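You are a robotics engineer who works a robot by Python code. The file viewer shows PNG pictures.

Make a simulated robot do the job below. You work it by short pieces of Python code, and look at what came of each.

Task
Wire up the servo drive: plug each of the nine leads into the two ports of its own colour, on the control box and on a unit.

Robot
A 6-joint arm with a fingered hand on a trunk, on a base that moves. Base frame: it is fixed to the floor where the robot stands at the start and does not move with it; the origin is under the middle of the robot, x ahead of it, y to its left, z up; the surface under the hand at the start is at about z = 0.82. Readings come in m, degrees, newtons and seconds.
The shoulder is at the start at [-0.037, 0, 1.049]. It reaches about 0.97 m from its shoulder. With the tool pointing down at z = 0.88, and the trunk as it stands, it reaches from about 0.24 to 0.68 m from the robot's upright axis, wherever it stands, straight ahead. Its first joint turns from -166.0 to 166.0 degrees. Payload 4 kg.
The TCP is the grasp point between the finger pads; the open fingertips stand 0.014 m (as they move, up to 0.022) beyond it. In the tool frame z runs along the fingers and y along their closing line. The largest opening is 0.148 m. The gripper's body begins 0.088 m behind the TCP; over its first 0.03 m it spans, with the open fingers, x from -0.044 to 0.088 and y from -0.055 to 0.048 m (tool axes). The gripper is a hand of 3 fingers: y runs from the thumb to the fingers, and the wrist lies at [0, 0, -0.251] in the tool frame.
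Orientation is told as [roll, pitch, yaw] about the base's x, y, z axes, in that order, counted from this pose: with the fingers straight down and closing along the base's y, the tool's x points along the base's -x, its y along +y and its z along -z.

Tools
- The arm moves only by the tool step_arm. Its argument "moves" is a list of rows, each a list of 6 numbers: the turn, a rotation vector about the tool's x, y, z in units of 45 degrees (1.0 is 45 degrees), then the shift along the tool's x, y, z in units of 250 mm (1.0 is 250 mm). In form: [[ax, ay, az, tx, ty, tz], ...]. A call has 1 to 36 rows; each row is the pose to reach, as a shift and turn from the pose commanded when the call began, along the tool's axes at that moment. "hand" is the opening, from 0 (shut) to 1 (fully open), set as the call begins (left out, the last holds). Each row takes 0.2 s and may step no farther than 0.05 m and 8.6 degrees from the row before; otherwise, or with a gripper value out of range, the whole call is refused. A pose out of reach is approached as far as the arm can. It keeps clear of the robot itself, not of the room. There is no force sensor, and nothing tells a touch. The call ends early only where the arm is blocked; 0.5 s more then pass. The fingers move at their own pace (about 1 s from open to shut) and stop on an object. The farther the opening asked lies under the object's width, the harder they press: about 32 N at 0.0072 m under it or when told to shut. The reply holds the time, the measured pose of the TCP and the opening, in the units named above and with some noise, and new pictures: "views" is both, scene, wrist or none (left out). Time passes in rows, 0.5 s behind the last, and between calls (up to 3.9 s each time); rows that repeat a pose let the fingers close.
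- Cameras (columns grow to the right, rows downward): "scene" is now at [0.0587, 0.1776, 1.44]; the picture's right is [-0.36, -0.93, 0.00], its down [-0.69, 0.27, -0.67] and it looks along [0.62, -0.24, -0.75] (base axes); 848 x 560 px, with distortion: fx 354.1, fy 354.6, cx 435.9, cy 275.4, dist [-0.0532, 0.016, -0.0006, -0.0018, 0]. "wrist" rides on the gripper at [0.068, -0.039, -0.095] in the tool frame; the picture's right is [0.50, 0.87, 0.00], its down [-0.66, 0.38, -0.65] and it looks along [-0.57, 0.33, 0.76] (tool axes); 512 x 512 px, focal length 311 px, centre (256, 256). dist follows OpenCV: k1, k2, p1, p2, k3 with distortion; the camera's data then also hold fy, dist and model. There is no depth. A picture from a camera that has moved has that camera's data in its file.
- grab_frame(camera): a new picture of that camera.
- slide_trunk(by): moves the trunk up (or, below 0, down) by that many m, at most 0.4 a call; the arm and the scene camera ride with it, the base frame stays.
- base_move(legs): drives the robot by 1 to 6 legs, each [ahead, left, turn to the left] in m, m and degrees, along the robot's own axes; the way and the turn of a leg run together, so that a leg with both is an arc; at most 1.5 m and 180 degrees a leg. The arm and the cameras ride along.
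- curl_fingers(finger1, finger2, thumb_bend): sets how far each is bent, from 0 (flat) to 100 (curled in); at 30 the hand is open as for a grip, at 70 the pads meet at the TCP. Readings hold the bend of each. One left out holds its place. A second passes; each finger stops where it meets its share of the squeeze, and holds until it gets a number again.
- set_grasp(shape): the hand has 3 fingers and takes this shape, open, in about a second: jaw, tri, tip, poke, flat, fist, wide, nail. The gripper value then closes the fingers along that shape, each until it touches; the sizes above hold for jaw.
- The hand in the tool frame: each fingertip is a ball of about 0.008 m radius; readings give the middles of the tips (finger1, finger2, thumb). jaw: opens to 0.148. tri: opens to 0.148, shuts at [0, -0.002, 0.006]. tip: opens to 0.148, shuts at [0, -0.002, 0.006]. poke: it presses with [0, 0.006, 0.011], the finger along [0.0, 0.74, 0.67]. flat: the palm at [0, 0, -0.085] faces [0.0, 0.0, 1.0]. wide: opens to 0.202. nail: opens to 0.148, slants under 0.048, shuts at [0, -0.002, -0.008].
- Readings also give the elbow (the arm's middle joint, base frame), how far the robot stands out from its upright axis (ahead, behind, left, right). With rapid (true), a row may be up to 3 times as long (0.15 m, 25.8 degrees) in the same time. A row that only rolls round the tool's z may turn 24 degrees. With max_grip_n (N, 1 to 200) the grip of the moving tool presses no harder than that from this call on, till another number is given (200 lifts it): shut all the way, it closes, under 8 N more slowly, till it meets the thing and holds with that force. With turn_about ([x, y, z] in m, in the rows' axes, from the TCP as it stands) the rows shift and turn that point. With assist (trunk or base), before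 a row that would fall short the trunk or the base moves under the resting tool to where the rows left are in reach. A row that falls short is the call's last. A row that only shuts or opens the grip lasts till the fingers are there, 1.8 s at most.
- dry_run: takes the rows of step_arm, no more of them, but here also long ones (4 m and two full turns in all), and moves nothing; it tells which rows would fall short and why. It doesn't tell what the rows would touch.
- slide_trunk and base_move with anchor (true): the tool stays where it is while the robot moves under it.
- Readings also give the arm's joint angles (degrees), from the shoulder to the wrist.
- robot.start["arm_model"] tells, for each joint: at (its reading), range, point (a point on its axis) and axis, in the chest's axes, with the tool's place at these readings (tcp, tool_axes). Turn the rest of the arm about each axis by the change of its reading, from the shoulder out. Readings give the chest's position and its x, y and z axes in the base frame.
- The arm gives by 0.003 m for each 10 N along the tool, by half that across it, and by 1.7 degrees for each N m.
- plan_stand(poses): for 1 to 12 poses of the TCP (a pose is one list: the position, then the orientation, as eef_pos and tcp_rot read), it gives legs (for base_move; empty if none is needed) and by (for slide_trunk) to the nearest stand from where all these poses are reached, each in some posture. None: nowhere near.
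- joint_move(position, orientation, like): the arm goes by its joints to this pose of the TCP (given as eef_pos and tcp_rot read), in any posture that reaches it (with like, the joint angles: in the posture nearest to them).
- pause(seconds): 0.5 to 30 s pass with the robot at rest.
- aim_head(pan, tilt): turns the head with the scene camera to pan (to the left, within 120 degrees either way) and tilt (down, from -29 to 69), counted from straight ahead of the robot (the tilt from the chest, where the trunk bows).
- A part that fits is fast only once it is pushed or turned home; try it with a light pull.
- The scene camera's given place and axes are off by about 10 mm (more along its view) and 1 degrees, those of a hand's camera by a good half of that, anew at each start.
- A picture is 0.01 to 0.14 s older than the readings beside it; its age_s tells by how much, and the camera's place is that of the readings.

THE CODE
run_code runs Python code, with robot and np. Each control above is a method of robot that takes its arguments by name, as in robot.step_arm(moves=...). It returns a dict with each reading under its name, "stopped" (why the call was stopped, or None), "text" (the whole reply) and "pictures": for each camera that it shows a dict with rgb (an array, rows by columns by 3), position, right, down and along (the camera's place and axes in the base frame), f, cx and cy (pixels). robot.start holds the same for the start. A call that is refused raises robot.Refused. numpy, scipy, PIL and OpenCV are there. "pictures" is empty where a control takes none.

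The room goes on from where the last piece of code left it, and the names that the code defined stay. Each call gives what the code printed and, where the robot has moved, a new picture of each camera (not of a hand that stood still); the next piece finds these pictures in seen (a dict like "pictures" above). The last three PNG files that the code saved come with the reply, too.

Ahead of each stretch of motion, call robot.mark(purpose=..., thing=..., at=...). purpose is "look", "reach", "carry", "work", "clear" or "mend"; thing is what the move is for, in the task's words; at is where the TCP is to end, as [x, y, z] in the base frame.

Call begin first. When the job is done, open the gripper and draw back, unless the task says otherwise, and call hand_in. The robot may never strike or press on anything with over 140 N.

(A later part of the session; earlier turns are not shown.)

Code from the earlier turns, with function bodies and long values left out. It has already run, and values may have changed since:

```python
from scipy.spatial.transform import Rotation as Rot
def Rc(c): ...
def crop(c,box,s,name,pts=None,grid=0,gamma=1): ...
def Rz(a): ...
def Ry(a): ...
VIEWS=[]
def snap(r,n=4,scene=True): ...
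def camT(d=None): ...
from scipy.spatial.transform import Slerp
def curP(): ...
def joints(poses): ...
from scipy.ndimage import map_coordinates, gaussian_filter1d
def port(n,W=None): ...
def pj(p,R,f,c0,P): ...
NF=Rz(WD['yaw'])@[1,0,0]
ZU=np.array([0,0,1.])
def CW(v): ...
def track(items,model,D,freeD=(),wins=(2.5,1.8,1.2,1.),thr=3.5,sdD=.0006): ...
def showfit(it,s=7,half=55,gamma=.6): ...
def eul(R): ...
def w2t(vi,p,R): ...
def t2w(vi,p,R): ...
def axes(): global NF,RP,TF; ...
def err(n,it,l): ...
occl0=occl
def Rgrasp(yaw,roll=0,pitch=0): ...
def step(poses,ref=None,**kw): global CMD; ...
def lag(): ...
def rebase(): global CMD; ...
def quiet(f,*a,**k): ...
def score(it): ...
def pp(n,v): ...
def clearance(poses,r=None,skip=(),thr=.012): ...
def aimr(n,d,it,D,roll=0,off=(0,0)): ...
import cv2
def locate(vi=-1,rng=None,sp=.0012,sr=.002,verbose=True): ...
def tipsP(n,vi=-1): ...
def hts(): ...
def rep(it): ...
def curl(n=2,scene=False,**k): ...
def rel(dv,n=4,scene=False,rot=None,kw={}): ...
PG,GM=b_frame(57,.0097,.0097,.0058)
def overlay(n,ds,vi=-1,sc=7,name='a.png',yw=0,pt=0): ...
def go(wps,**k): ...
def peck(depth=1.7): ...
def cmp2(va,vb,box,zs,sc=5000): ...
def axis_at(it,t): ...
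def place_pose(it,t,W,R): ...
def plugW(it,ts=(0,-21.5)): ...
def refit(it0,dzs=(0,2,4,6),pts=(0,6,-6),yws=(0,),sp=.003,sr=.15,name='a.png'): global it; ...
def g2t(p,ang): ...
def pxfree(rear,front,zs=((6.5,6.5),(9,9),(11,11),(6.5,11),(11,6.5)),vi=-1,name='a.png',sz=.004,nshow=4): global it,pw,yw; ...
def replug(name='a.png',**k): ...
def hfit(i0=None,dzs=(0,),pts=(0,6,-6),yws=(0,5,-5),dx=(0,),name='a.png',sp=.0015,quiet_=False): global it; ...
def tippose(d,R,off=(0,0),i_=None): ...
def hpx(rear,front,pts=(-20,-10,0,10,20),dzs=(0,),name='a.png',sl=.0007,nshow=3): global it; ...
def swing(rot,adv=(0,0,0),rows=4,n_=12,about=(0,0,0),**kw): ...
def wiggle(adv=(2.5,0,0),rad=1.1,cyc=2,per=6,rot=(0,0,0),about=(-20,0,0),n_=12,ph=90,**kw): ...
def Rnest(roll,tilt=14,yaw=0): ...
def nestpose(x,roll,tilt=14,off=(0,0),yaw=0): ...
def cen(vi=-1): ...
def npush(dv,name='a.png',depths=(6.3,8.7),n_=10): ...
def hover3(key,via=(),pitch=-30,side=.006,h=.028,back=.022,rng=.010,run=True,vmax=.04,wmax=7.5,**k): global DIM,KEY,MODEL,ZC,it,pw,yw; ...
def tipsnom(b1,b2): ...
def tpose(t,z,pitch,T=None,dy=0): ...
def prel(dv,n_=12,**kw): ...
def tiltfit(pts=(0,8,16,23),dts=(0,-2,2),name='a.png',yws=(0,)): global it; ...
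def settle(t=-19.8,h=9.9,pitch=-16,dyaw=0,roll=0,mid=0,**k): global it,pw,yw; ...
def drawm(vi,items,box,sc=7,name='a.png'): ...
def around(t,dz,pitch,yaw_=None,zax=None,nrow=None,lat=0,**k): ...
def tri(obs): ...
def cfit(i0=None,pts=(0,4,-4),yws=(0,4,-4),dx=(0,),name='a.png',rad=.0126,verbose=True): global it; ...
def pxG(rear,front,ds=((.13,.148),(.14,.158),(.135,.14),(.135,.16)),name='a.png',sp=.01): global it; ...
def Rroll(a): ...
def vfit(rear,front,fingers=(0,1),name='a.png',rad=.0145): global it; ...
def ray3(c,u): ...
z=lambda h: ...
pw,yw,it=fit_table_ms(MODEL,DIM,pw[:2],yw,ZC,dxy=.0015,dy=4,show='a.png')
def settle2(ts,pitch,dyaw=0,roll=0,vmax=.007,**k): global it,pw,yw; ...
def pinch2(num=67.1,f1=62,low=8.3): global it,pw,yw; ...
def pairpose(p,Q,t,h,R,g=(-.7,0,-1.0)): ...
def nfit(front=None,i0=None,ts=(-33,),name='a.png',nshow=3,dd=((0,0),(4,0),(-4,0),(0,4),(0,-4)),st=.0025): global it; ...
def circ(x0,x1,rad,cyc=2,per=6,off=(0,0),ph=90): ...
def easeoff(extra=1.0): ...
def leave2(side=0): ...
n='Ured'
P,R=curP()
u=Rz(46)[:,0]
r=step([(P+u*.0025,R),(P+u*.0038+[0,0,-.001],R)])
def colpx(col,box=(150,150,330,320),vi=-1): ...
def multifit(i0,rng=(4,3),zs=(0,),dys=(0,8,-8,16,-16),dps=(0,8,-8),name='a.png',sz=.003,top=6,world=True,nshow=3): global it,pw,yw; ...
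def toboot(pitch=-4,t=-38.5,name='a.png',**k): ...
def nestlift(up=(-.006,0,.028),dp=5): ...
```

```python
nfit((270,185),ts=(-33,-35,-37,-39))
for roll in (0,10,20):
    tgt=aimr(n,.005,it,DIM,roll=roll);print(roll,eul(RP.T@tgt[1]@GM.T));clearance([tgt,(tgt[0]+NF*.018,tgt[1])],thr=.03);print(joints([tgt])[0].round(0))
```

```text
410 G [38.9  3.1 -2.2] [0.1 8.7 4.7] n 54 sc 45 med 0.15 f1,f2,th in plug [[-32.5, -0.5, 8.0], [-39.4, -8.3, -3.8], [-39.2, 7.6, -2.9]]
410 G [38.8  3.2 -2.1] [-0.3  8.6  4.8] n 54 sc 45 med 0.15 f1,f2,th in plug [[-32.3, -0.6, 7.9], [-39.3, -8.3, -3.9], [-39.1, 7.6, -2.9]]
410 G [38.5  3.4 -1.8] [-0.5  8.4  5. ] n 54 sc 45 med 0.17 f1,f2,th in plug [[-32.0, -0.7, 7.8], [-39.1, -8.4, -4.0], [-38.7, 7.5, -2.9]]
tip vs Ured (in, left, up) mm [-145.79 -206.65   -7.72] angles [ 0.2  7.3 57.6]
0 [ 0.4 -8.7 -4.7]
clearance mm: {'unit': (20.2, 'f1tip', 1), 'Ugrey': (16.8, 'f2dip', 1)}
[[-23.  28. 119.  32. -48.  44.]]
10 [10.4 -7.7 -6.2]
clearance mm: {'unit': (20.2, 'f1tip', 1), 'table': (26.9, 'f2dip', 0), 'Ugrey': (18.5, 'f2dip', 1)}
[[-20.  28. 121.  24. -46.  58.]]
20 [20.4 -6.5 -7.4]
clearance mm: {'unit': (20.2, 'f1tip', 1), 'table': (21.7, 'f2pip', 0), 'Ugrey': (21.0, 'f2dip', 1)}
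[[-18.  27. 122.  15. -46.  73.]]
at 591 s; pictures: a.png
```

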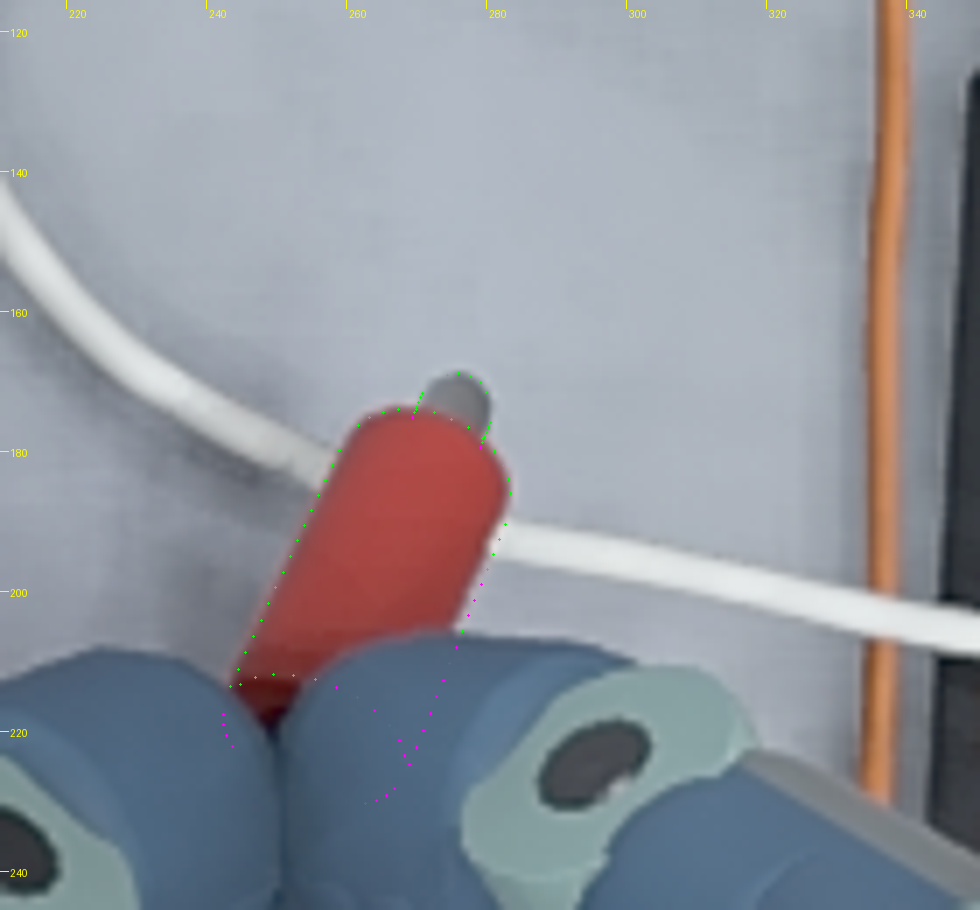

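```python
rebase();ROLL=-10;tgt=aimr(n,.005,it,DIM,roll=ROLL);P,R=curP()
via=[(np.array([.648,.07,.885]),Rgrasp(58,-2,3)),(np.array([.668,.18,.89]),Rgrasp(32,-6,6)),(np.array([.71,.232,.877]),Rgrasp(6,-9,8)),(tgt[0]-NF*.012+ZU*.002,tgt[1]),tgt]
ps=go(via,vmax=.032,wmax=7.,run=False);print(joints(ps)[0].round(0)[::3])
go(via,vmax=.032,wmax=7.,n=12,scene=False);nfit()
```

```text
clearance mm: {}
15 rows; q min [ -25.   15.  109. -104.  -68.   30.] max [ 34.  30. 138.  40. -48.  94.] err 0.0
[[  34.   30.  109. -104.  -68.   94.]
 [  26.   24.  117.  -97.  -65.   91.]
 [   9.   16.  134.  -54.  -51.   73.]
 [ -13.   17.  136.   -1.  -48.   49.]
 [ -25.   27.  123.   37.  -52.   32.]]
clearance mm: {}
15 rows; q min [ -25.   15.  109. -104.  -68.   30.] max [ 34.  30. 138.  40. -48.  94.] err 0.0
locate 411 {'Ured': 31, 'Ugrey': 3, 'Uyellow': 9} [0.09 0.6  0.27] [0.02 0.   0.01] 0.07
miss mm [-1.6  2.6 -1.8] deg [-0.3 -0.2  0.4] lag [-1.6  2.6 -1.8] bend [69.0, 70.0, 69.0] tips [[8.2, 0.1, 10.6], [0.9, -8.2, 0.4], [-0.7, 7.5, 0.9]]
411 G [38.7  3.5 -1.3] [0.  7.2 4.3] n 52 sc 43 med 0.14 f1,f2,th in plug [[-31.9, -1.1, 7.9], [-38.5, -8.9, -3.2], [-39.0, 6.9, -2.8]]
411 G [41.3  1.6 -3.8] [-0.2 11.2  2.9] n 57 sc 41 med 0.26 f1,f2,th in plug [[-35.3, 0.1, 7.7], [-40.8, -7.7, -3.8], [-41.7, 8.0, -3.4]]
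411 G [41.5  1.2 -4.3] [-0.2 11.8  2.2] n 57 sc 41 med 0.22 f1,f2,th in plug [[-35.6, 0.1, 7.7], [-41.0, -7.8, -3.8], [-42.1, 7.9, -3.5]]
tip vs Ured (in, left, up) mm [-7.    3.48 -0.71] angles [-10.6  -1.7   0.2]
at 594 s; pictures: scene, wrist, a.png
```

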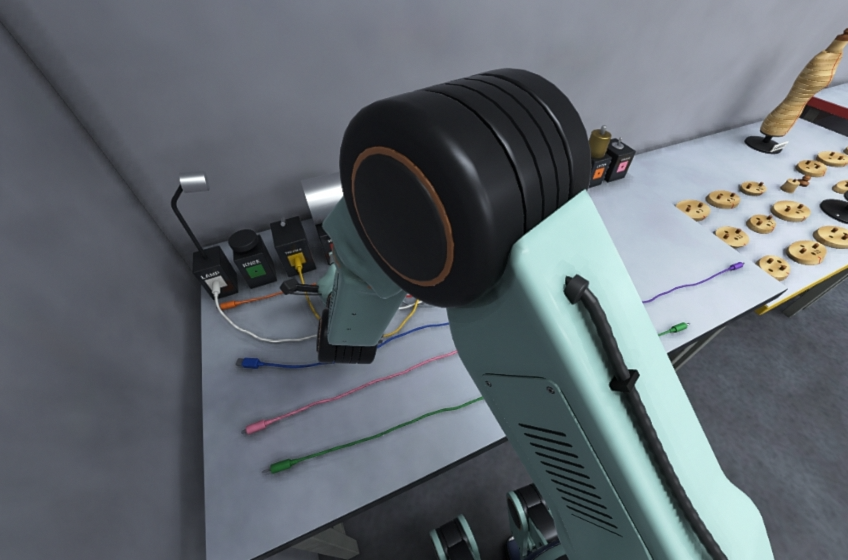

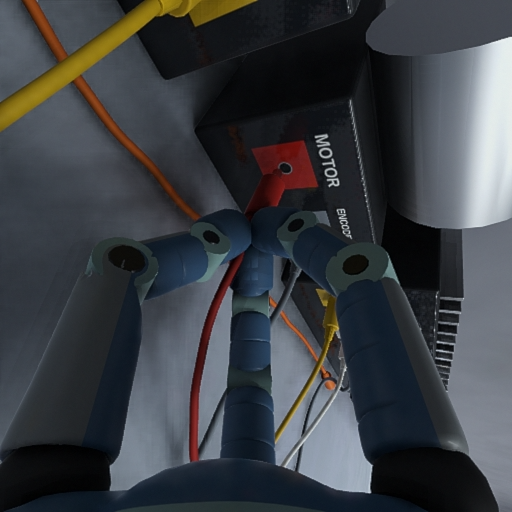

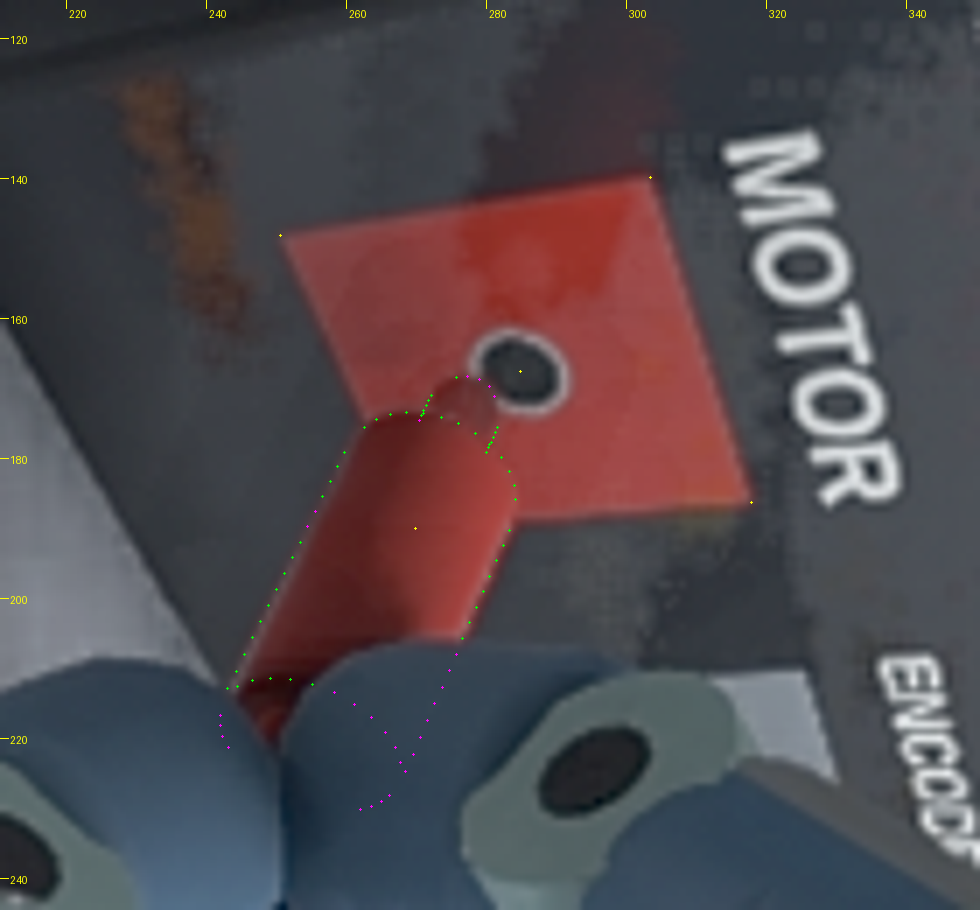

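```python
def nenter(depth=2.0,bias=.6):
    e=quiet(err,n,it,DIM['l']);c=CW(VIEWS[-1]);u=RP.T@(port(n)-c['position']);u/=np.linalg.norm(u);e=e+u*bias
    rebase();robot.mark(purpose='work',thing=KEY[:-1]+' lead plug into its port',at=[float(x) for x in pp(n,(-34,0,-4))])
    d=np.array([depth,0,0])-e
    rel([(max(0,-e[0]-3.5)*.8,d[1]*.8,d[2]*.8),(max(0,-e[0]-1),d[1],d[2]),tuple(d)],n=10);return nfit(nshow=1)
nenter()
```

```text
locate 412 {'Ured': 32, 'Uyellow': 7} [ 0.03 -0.26  0.58] [0.   0.02 0.01] 0.06
moved [ 8.02 -4.28  0.79] asked [ 8.56 -3.15  0.96] lag [-0.5 -1.1 -0.2] tips [[6.5, -0.3, 12.4], [0.8, -8.9, -0.9], [1.3, 7.4, -0.3]]
412 G [39.2  3.9 -2. ] [0.3 8.2 6.5] n 41 sc 32 med 0.24 f1,f2,th in plug [[-34.6, -0.4, 9.6], [-39.3, -8.4, -4.5], [-37.1, 7.8, -3.6]]
tip vs Ured (in, left, up) mm [ 1.62 -0.36 -0.76] angles [-10.6  -0.4   2.1]
at 595 s; pictures: scene, wrist, a.png
```

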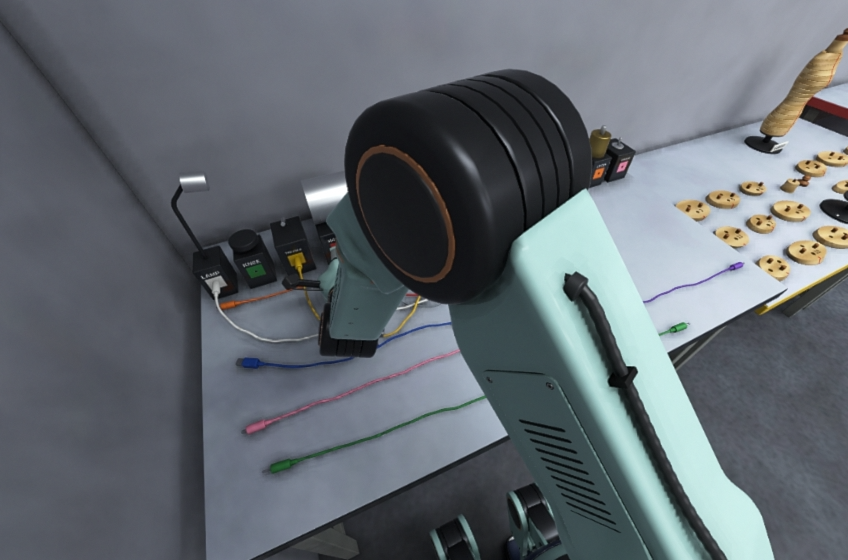

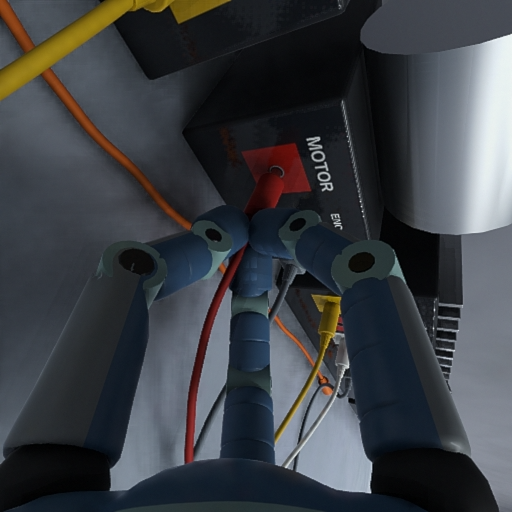

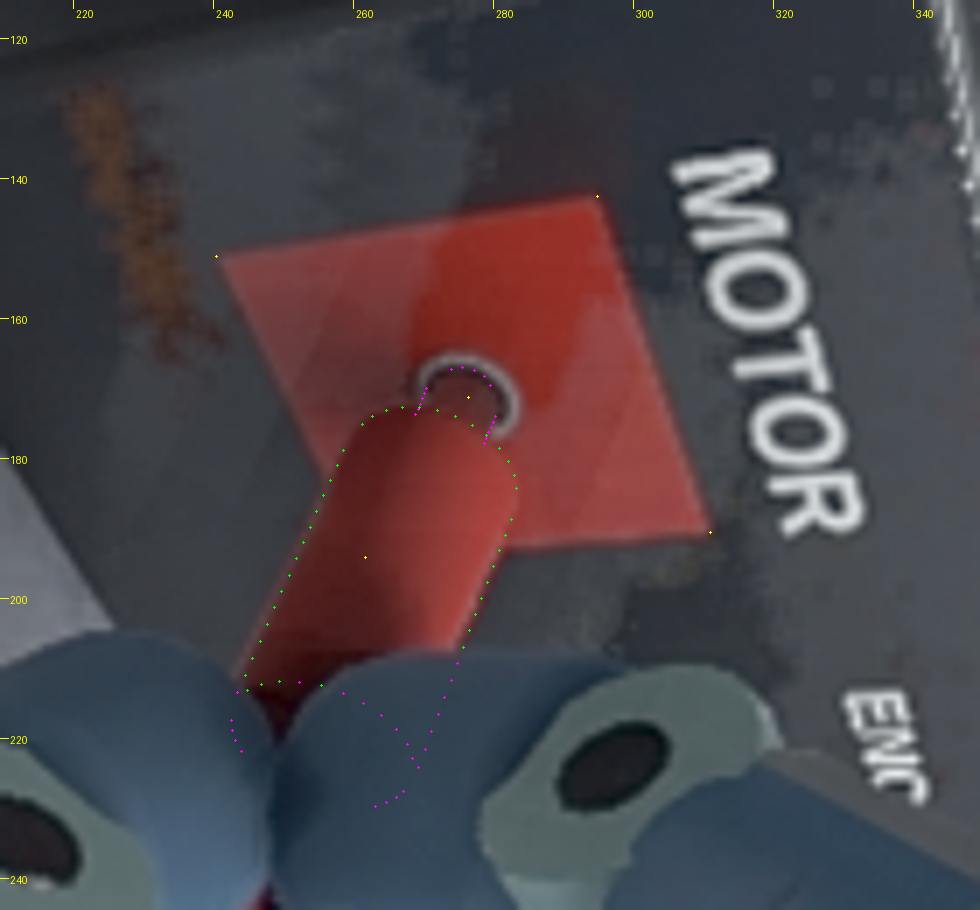

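```python
def npress(adv,rad,cyc=1,tilt=None,per=6,centre=True,depths=None,zb=-.5):
    c=cen();P,R=curP();rot=(0,0,0)
    if tilt is not None: rot=RP.T@Rot.from_matrix(Rnest(ROLL,tilt)@R.T).as_rotvec(degrees=True)
    print('centre',c,'turn',np.round(rot,1))
    wiggle(adv=(adv,-c[1]*centre,(-c[2]+zb)*centre),rad=rad,cyc=cyc,per=per,rot=rot,about=tuple(c))
    L=DIM['l']*1000;print(cen());overlay(n,depths or [L-1,L],sc=7)
npress(8,1.0,1,tilt=16,depths=[4,6.5])
```

```text
centre [-44.   -2.3  -0.6] turn [ 0.2 -6.9  8.4]
clearance mm: {}
locate 413 {'Ured': 26, 'Uyellow': 13} [ 0.44  0.17 -0.42] [ 0.01 -0.03  0.03] 0.07
bend [69.0, 69.0, 70.0] lag [-0.5  0.1  0.2] tips [[-32.9, 5.0, 8.0], [-37.0, -7.5, -2.7], [-36.6, 8.4, -5.7]] hand [-10.  -16.3   5.3]
[-35.5   2.   -0.1]
at 597 s; pictures: scene, wrist, a.png
```

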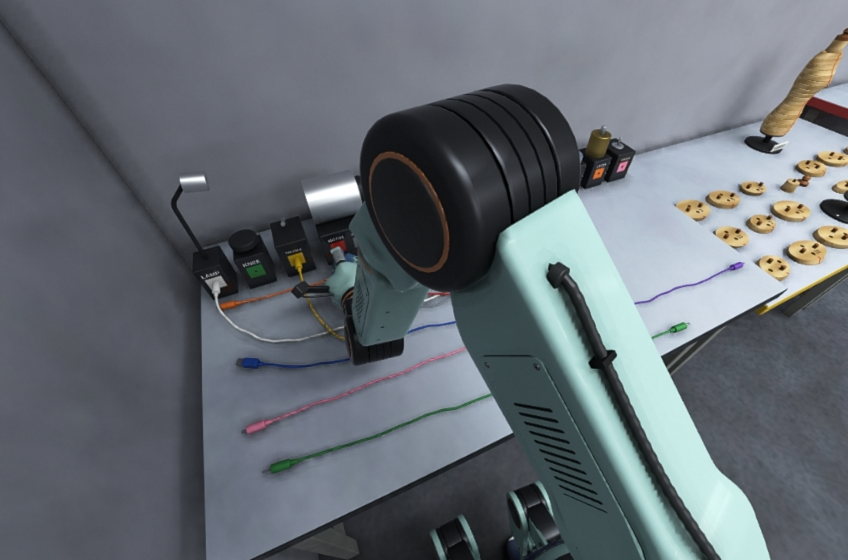

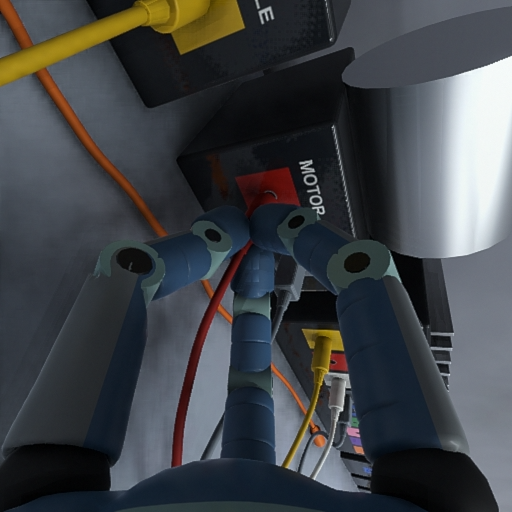

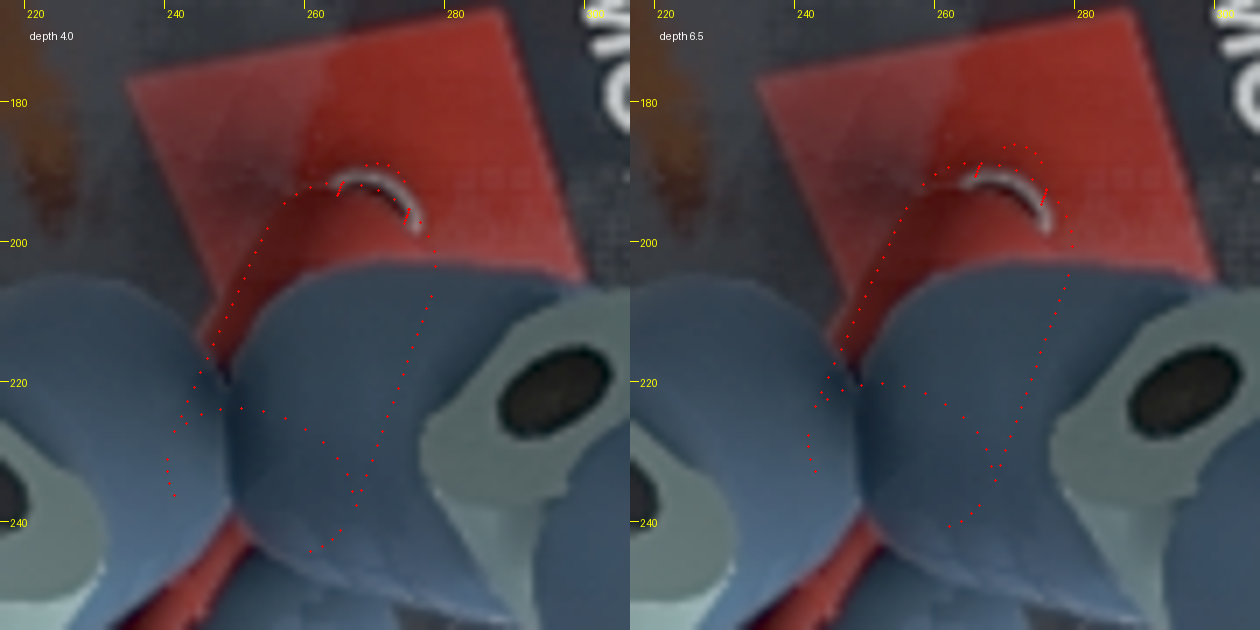

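```python
npress(8,1.4,1,depths=[6,7.7])
```

```text
centre [-35.5   2.   -0.1] turn [0 0 0]
clearance mm: {}
locate 414 {'Ured': 26, 'Uyellow': 12} [-0.18  0.77  0.55] [0.02 0.01 0.  ] 0.06
bend [69.0, 69.0, 69.0] lag [-5.1 -1.7  0. ] tips [[-29.3, 1.9, 8.1], [-32.4, -10.3, -5.5], [-34.4, 6.3, -6.4]] hand [-10.  -16.2   5.7]
[-32.   -0.7  -1.3]
at 599 s; pictures: scene, wrist, a.png
```

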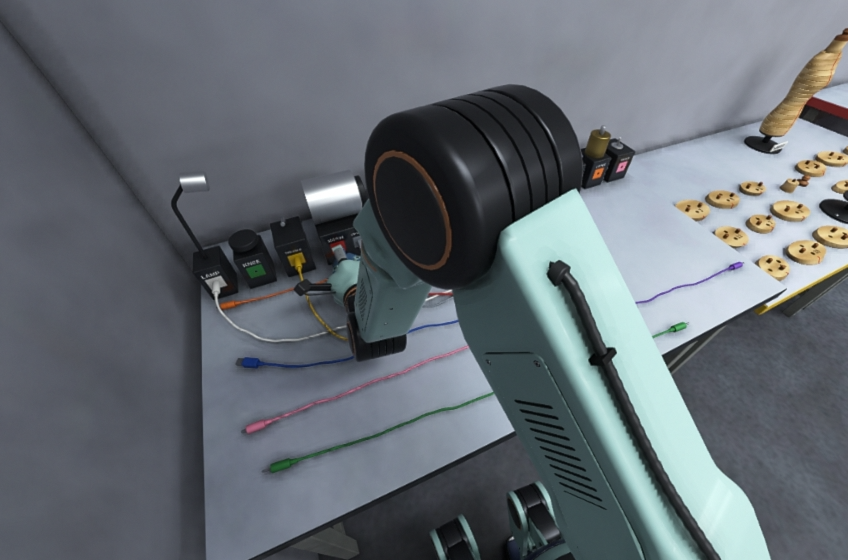

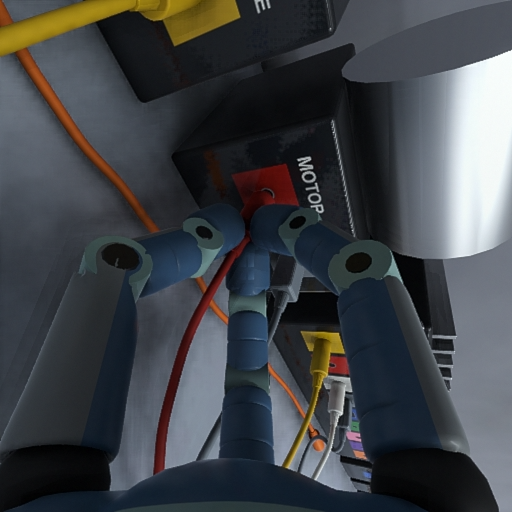

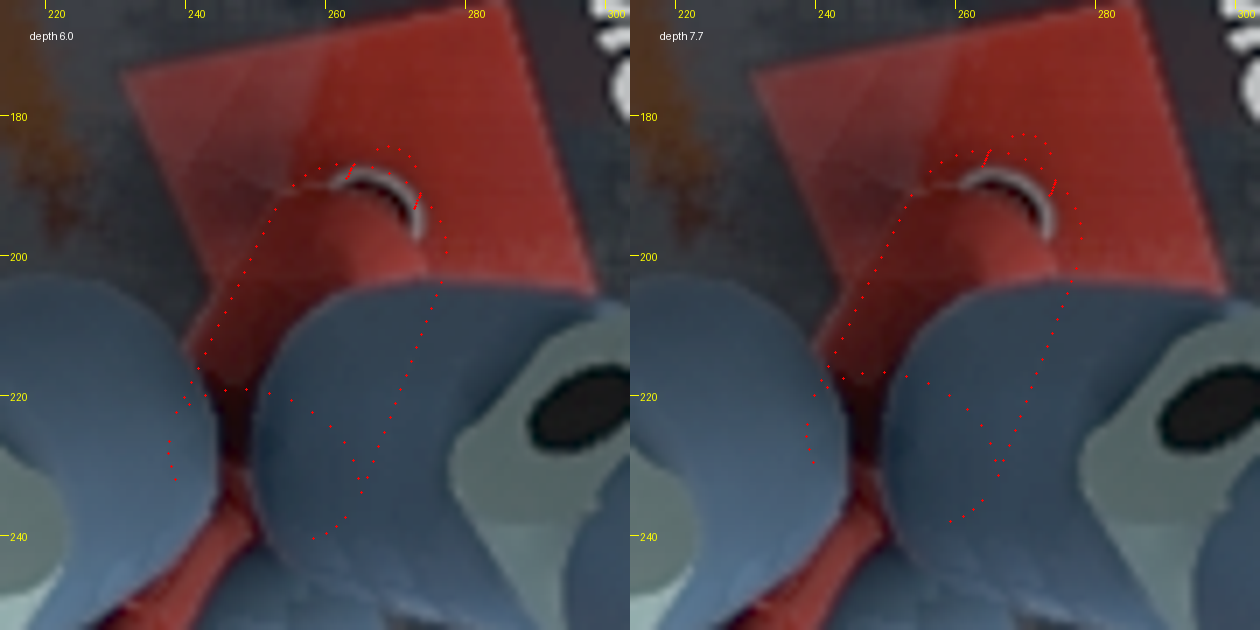

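```python
npress(2.5,1.8,2,tilt=11,zb=1.0,depths=[4.5,7.5])
```

```text
centre [-32.   -0.7  -1.3] turn [-0.  -5.3 -0.1]
clearance mm: {}
locate 415 {'Ured': 23, 'Ugrey': 2, 'Uyellow': 13} [0.58 1.05 0.34] [ 0.05  0.   -0.  ] 0.04
bend [69.0, 68.0, 70.0] lag [-4.9 -2.5  0.6] tips [[-26.9, 1.5, 11.0], [-30.1, -12.5, -0.5], [-31.4, 5.2, -3.8]] hand [-10.6 -21.7   5.7]
[-29.5  -1.9   2.2]
at 602 s; pictures: scene, wrist, a.png
```

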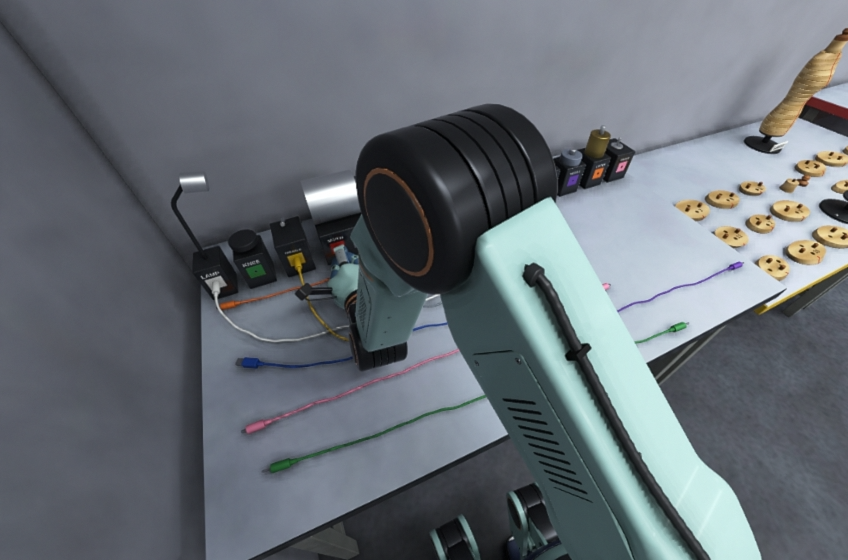

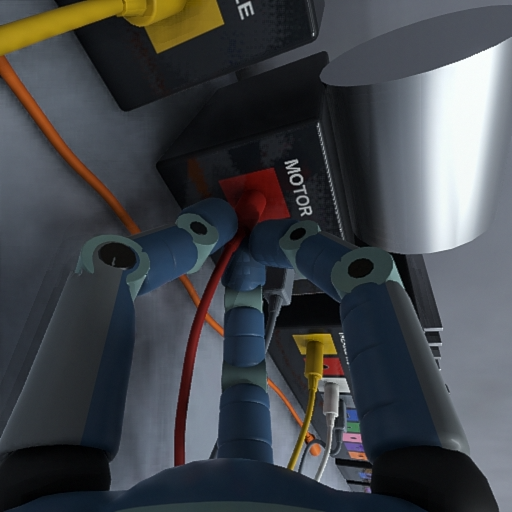

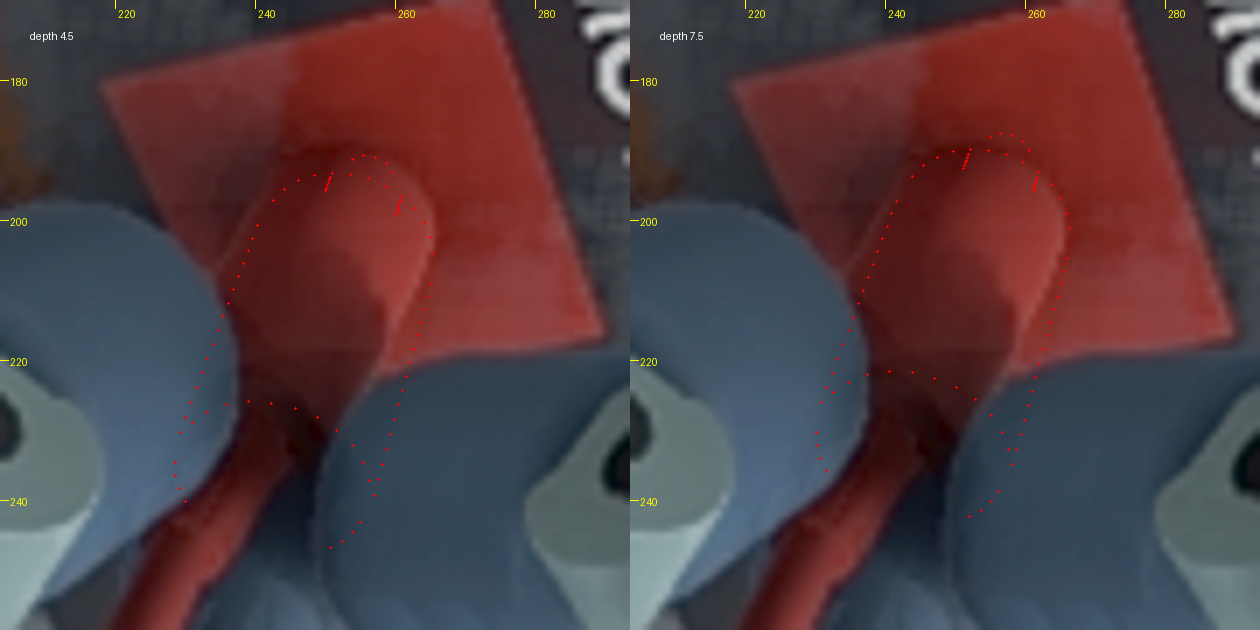

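```python
s=easeoff(3.0)
```

```text
(still moving for 1 frames)
locate 416 {'Ured': 27, 'Uyellow': 13} [0.13 1.06 1.08] [0.03 0.   0.04] 0.09
moved [-2.02  0.32 -0.6 ] asked [-7.9  0.   0. ] lag [ 1.  -2.2  0. ] tips [[8.3, 0.0, 11.9], [1.6, -14.6, 2.3], [0.9, 4.3, 3.6]]
locate 417 {'Ured': 23, 'Ugrey': 15, 'Uyellow': 14} [0.15 0.89 0.37] [ 0.05 -0.01  0.  ] 0.11
bend [62.0, 66.0, 65.0] tips [[14.9, 0.3, 22.0], [-1.7, -14.2, -2.0], [-2.0, 15.7, -4.0]] lag [ 1.1 -0.8 -0.9]
score 44 med 0.26 depth 8.3 ang [-0.  -5.1  0.5] rear [-26.6  -0.3  -2.7] hole [-0.  -0.3]
score 43 med 0.30 depth 8.9 ang [-0.1 -5.2  1.2] rear [-26.1  -0.8  -2.9] hole [-0.3 -0.5]
score 31 med 0.25 depth 7.7 ang [-0.   0.9 -4.5] rear [-27.3   2.    0. ] hole [-0.2 -0.4]
tips [[-27.7, 3.8, 21.7], [-33.5, -15.7, -3.9], [-34.0, 13.6, -11.0]]
at 605 s; pictures: scene, wrist, b.png, a.png
```

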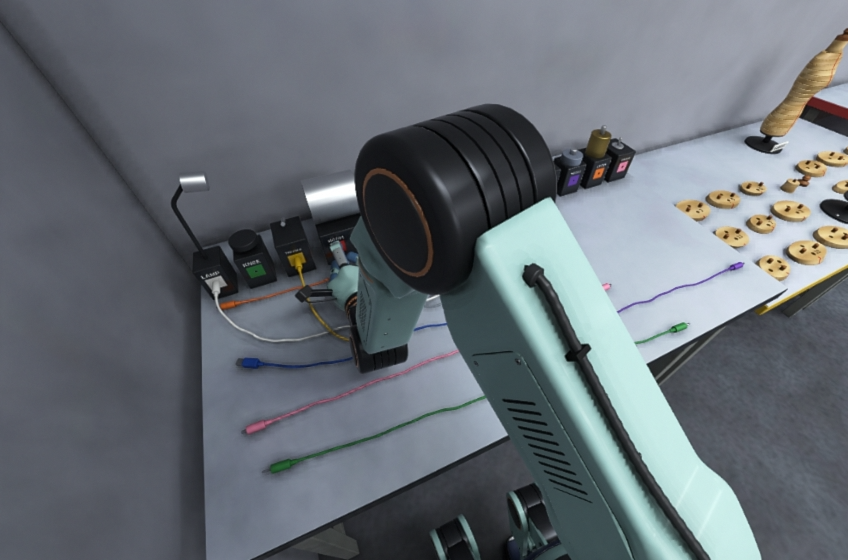

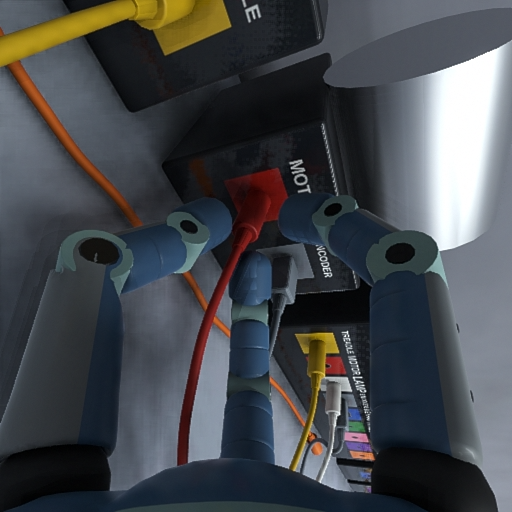

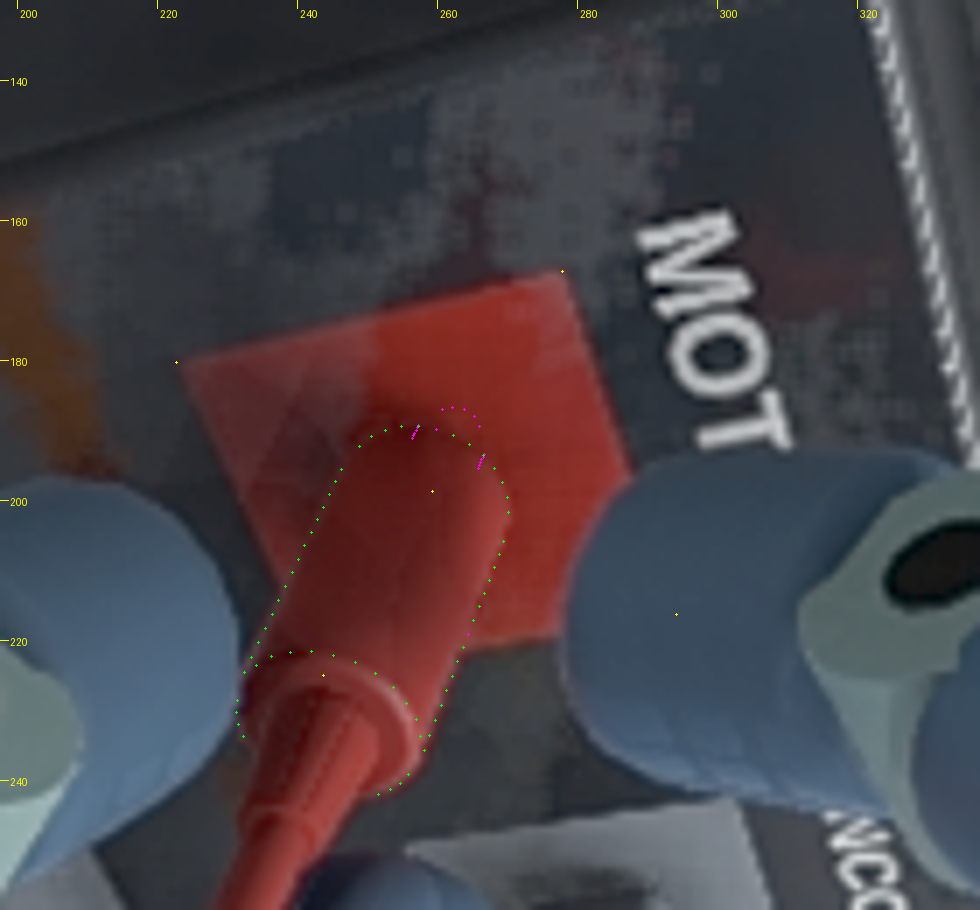

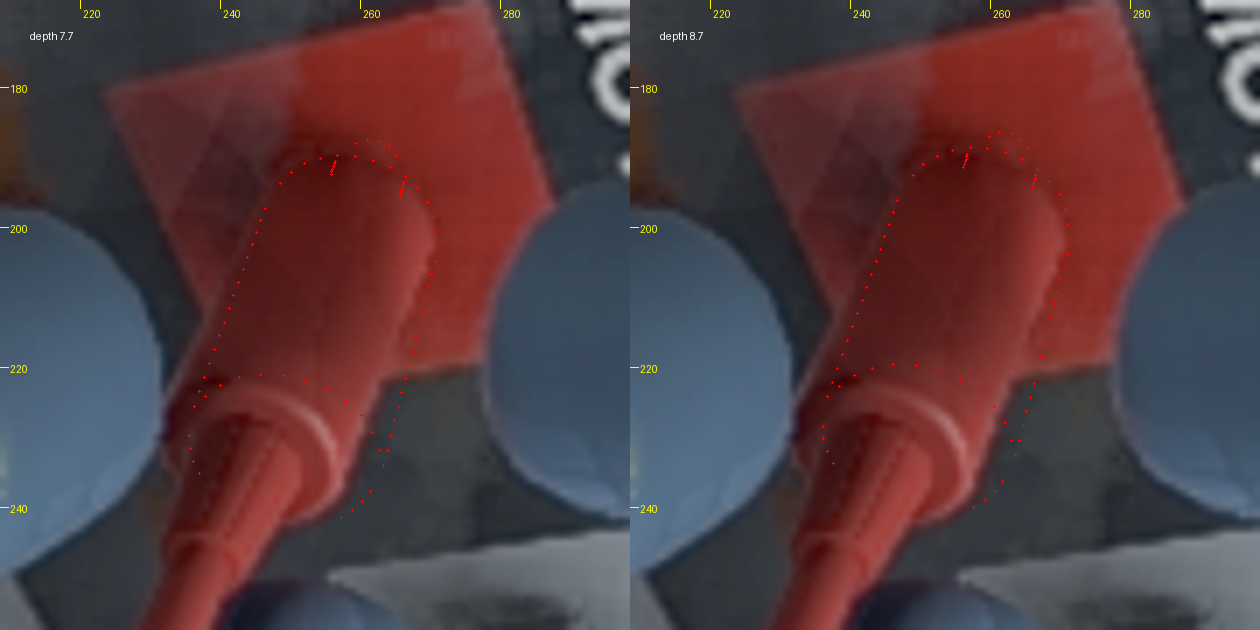

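```python
def renest(off=None,tilt=14,x=None):
    rebase();Q=RP.T@s['Rw'];x=s['rear'][0]-11.5 if x is None else x
    b=s['rear']+Q[:,0]*(x-s['rear'][0])/Q[0,0];off=(b[1],b[2]*.8) if off is None else off
    go([nestpose(x,ROLL,tilt,off=off)],vmax=.006,n=2,scene=False,usecmd=False,allow=-.001,skip=(n,))
    curl(finger1=70.5,finger2=70.8,thumb_bend=70.8,n=8);print(cen(),tipsP(n).tolist());L=DIM['l']*1000;overlay(n,[L-1,L],sc=7)
renest()
```

```text
clearance mm: {'table': (10.8, 'thpip', 3), 'Ugrey': (7.1, 'f2dip', 0)}
4 rows; q min [-20.  35. 119.  19. -66.  41.] max [-20.  36. 120.  19. -62.  41.] err 0.0
locate 418 {'Ured': 24, 'Ugrey': 7, 'Uyellow': 12} [1.   1.17 1.07] [0.06 0.01 0.01] 0.06
miss mm [0.  1.3 0.8] deg [-0.1 -0.3  0. ] lag [0.  1.3 0.8] bend [62.0, 66.0, 65.0] tips [[14.9, 0.3, 22.0], [-0.9, -12.9, -2.2], [-2.3, 14.5, -3.0]]
locate 419 {'Ured': 28, 'Uyellow': 13} [0.86 1.21 1.1 ] [0.05 0.01 0.02] 0.04
bend [70.0, 69.0, 70.0] tips [[7.6, 0.4, 12.0], [-0.3, -9.0, 0.7], [0.6, 7.3, 0.6]] lag [0.1 1.2 1. ]
[-38.3   0.1  -1.2] [[-36.2, 2.5, 7.3], [-39.5, -9.2, -4.1], [-39.3, 6.9, -6.7]]
at 607 s; pictures: scene, wrist, a.png
```

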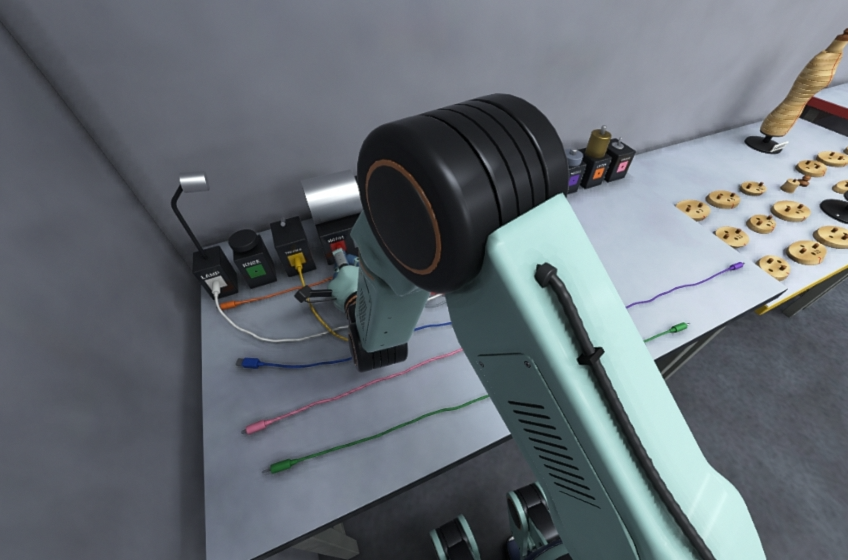

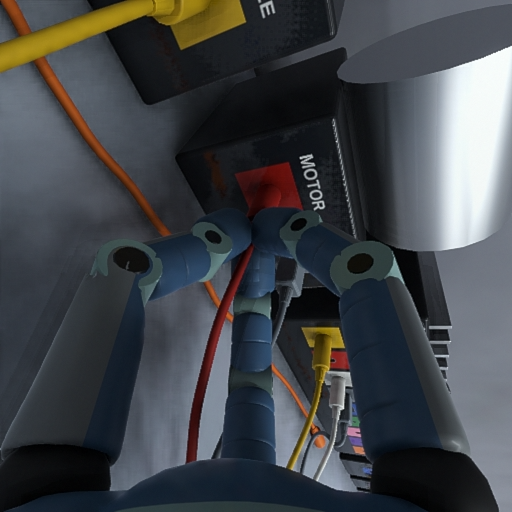

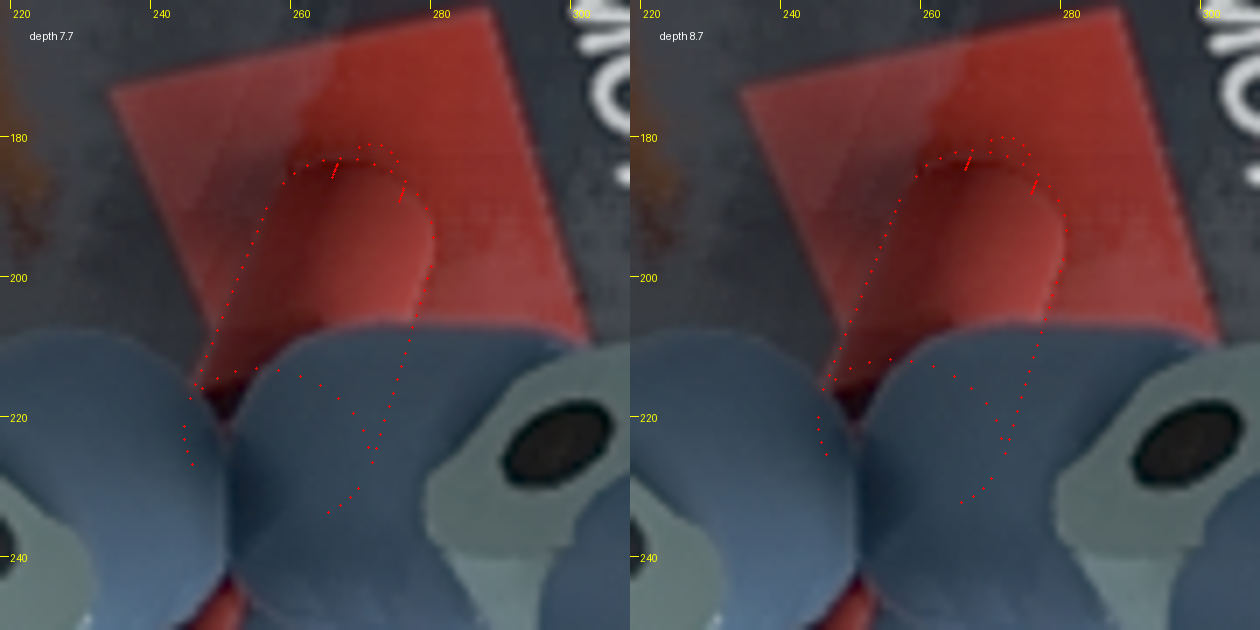

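```python
def finalpush(extra=0,rad=2.0,cyc=2,zb=0.):
    c=cen();rebase();robot.mark(purpose='work',thing=KEY[:-1]+' lead plug into its port',at=[float(x) for x in pp(n,(-31,0,-4))])
    o=(-c[1],-c[2]+zb);x1=-c[0]-23.3+extra;L=DIM['l']*1000
    npush([(x1*.25,o[0]*.6,o[1]*.6),(x1*.53,*o),(x1*.75,*o)]+circ(x1-3,x1,rad,cyc=cyc,off=o),depths=(L-1,L))
finalpush()
```

```text
locate 420 {'Ured': 28, 'Uyellow': 13} [0.32 0.12 0.85] [0.01 0.   0.04] 0.08
moved [ 6.83 -0.1   2.36] asked [15.  -0.1  1.2] lag [-8.2 -0.   1.2] tips [[2.0, -0.1, 9.8], [0.4, -9.5, 0.6], [-0.3, 8.2, -0.5]]
tips [[-33.8, 1.0, 5.9], [-32.0, -9.8, -1.5], [-33.0, 7.4, -5.8]] centre [-32.9  -0.5  -0.5]
at 611 s; pictures: scene, wrist, a.png
```

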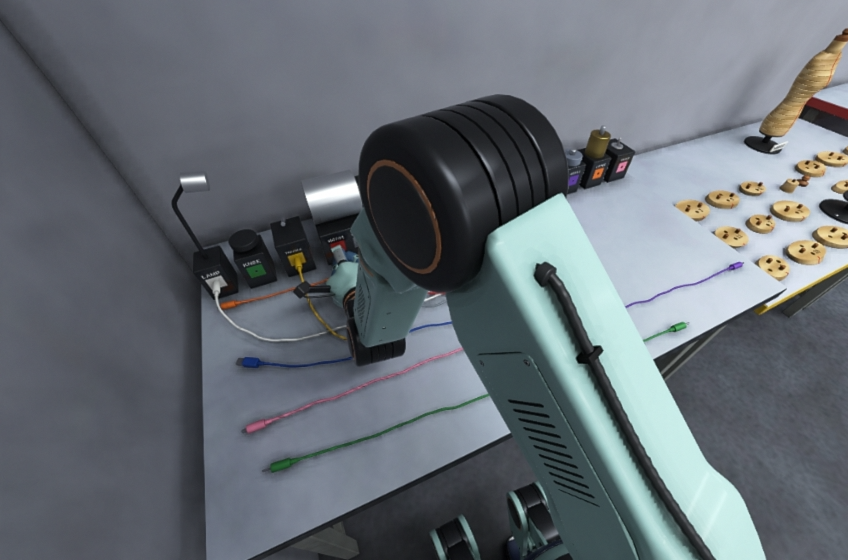

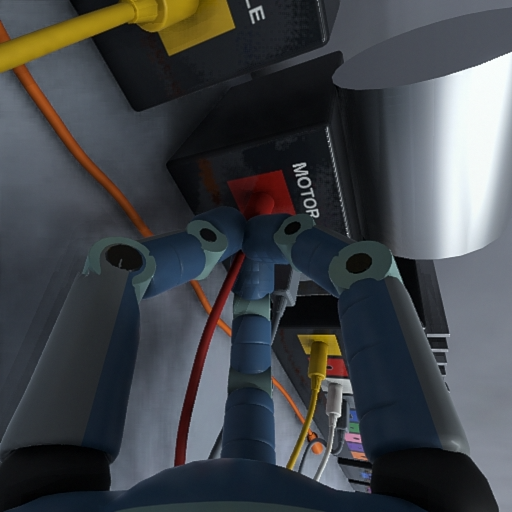

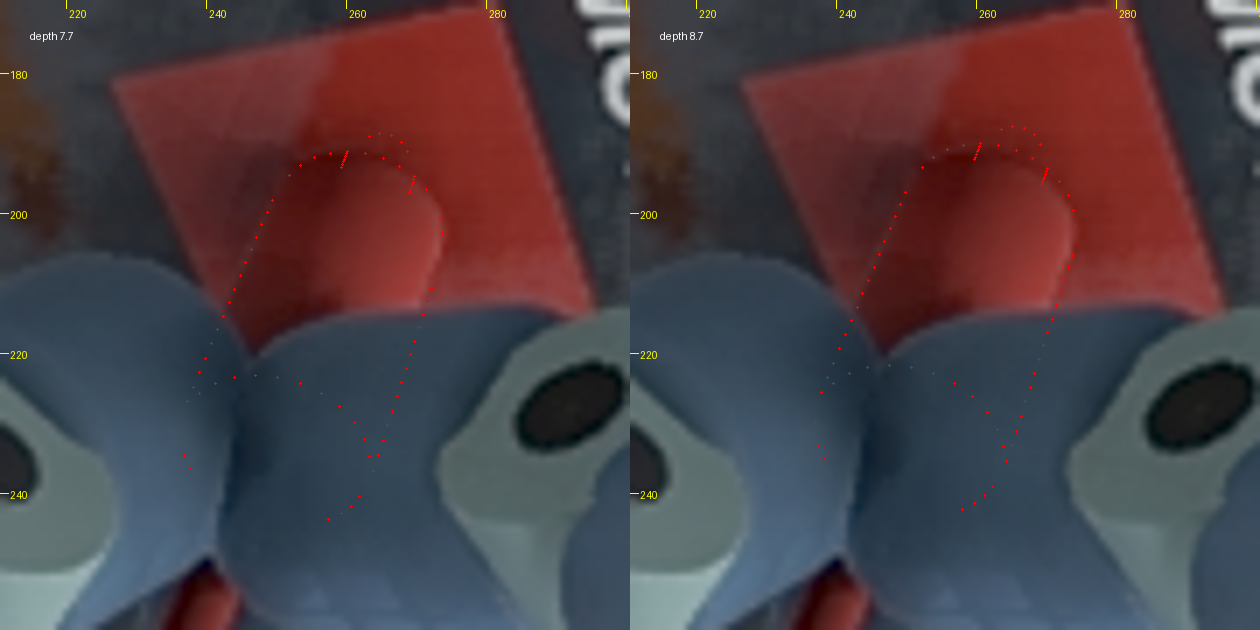

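```python
npush(circ(.5,3,2.8,cyc=2,off=(.5,.8)),depths=(7.7,8.7))
```

```text
locate 421 {'Ured': 28, 'Uyellow': 13} [ 0.51  0.41 -0.16] [ 0.02  0.01 -0.  ] 0.05
moved [ 0.33  0.22 -0.44] asked [3.  0.5 0.8] lag [-10.8  -0.3  -0.1] tips [[1.7, -0.1, 8.9], [1.9, -10.0, 1.7], [0.8, 8.1, -0.4]]
tips [[-33.5, 1.0, 4.5], [-30.6, -9.8, -0.5], [-31.6, 7.7, -5.8]] centre [-31.9  -0.4  -0.6]
at 614 s; pictures: scene, wrist, a.png
```

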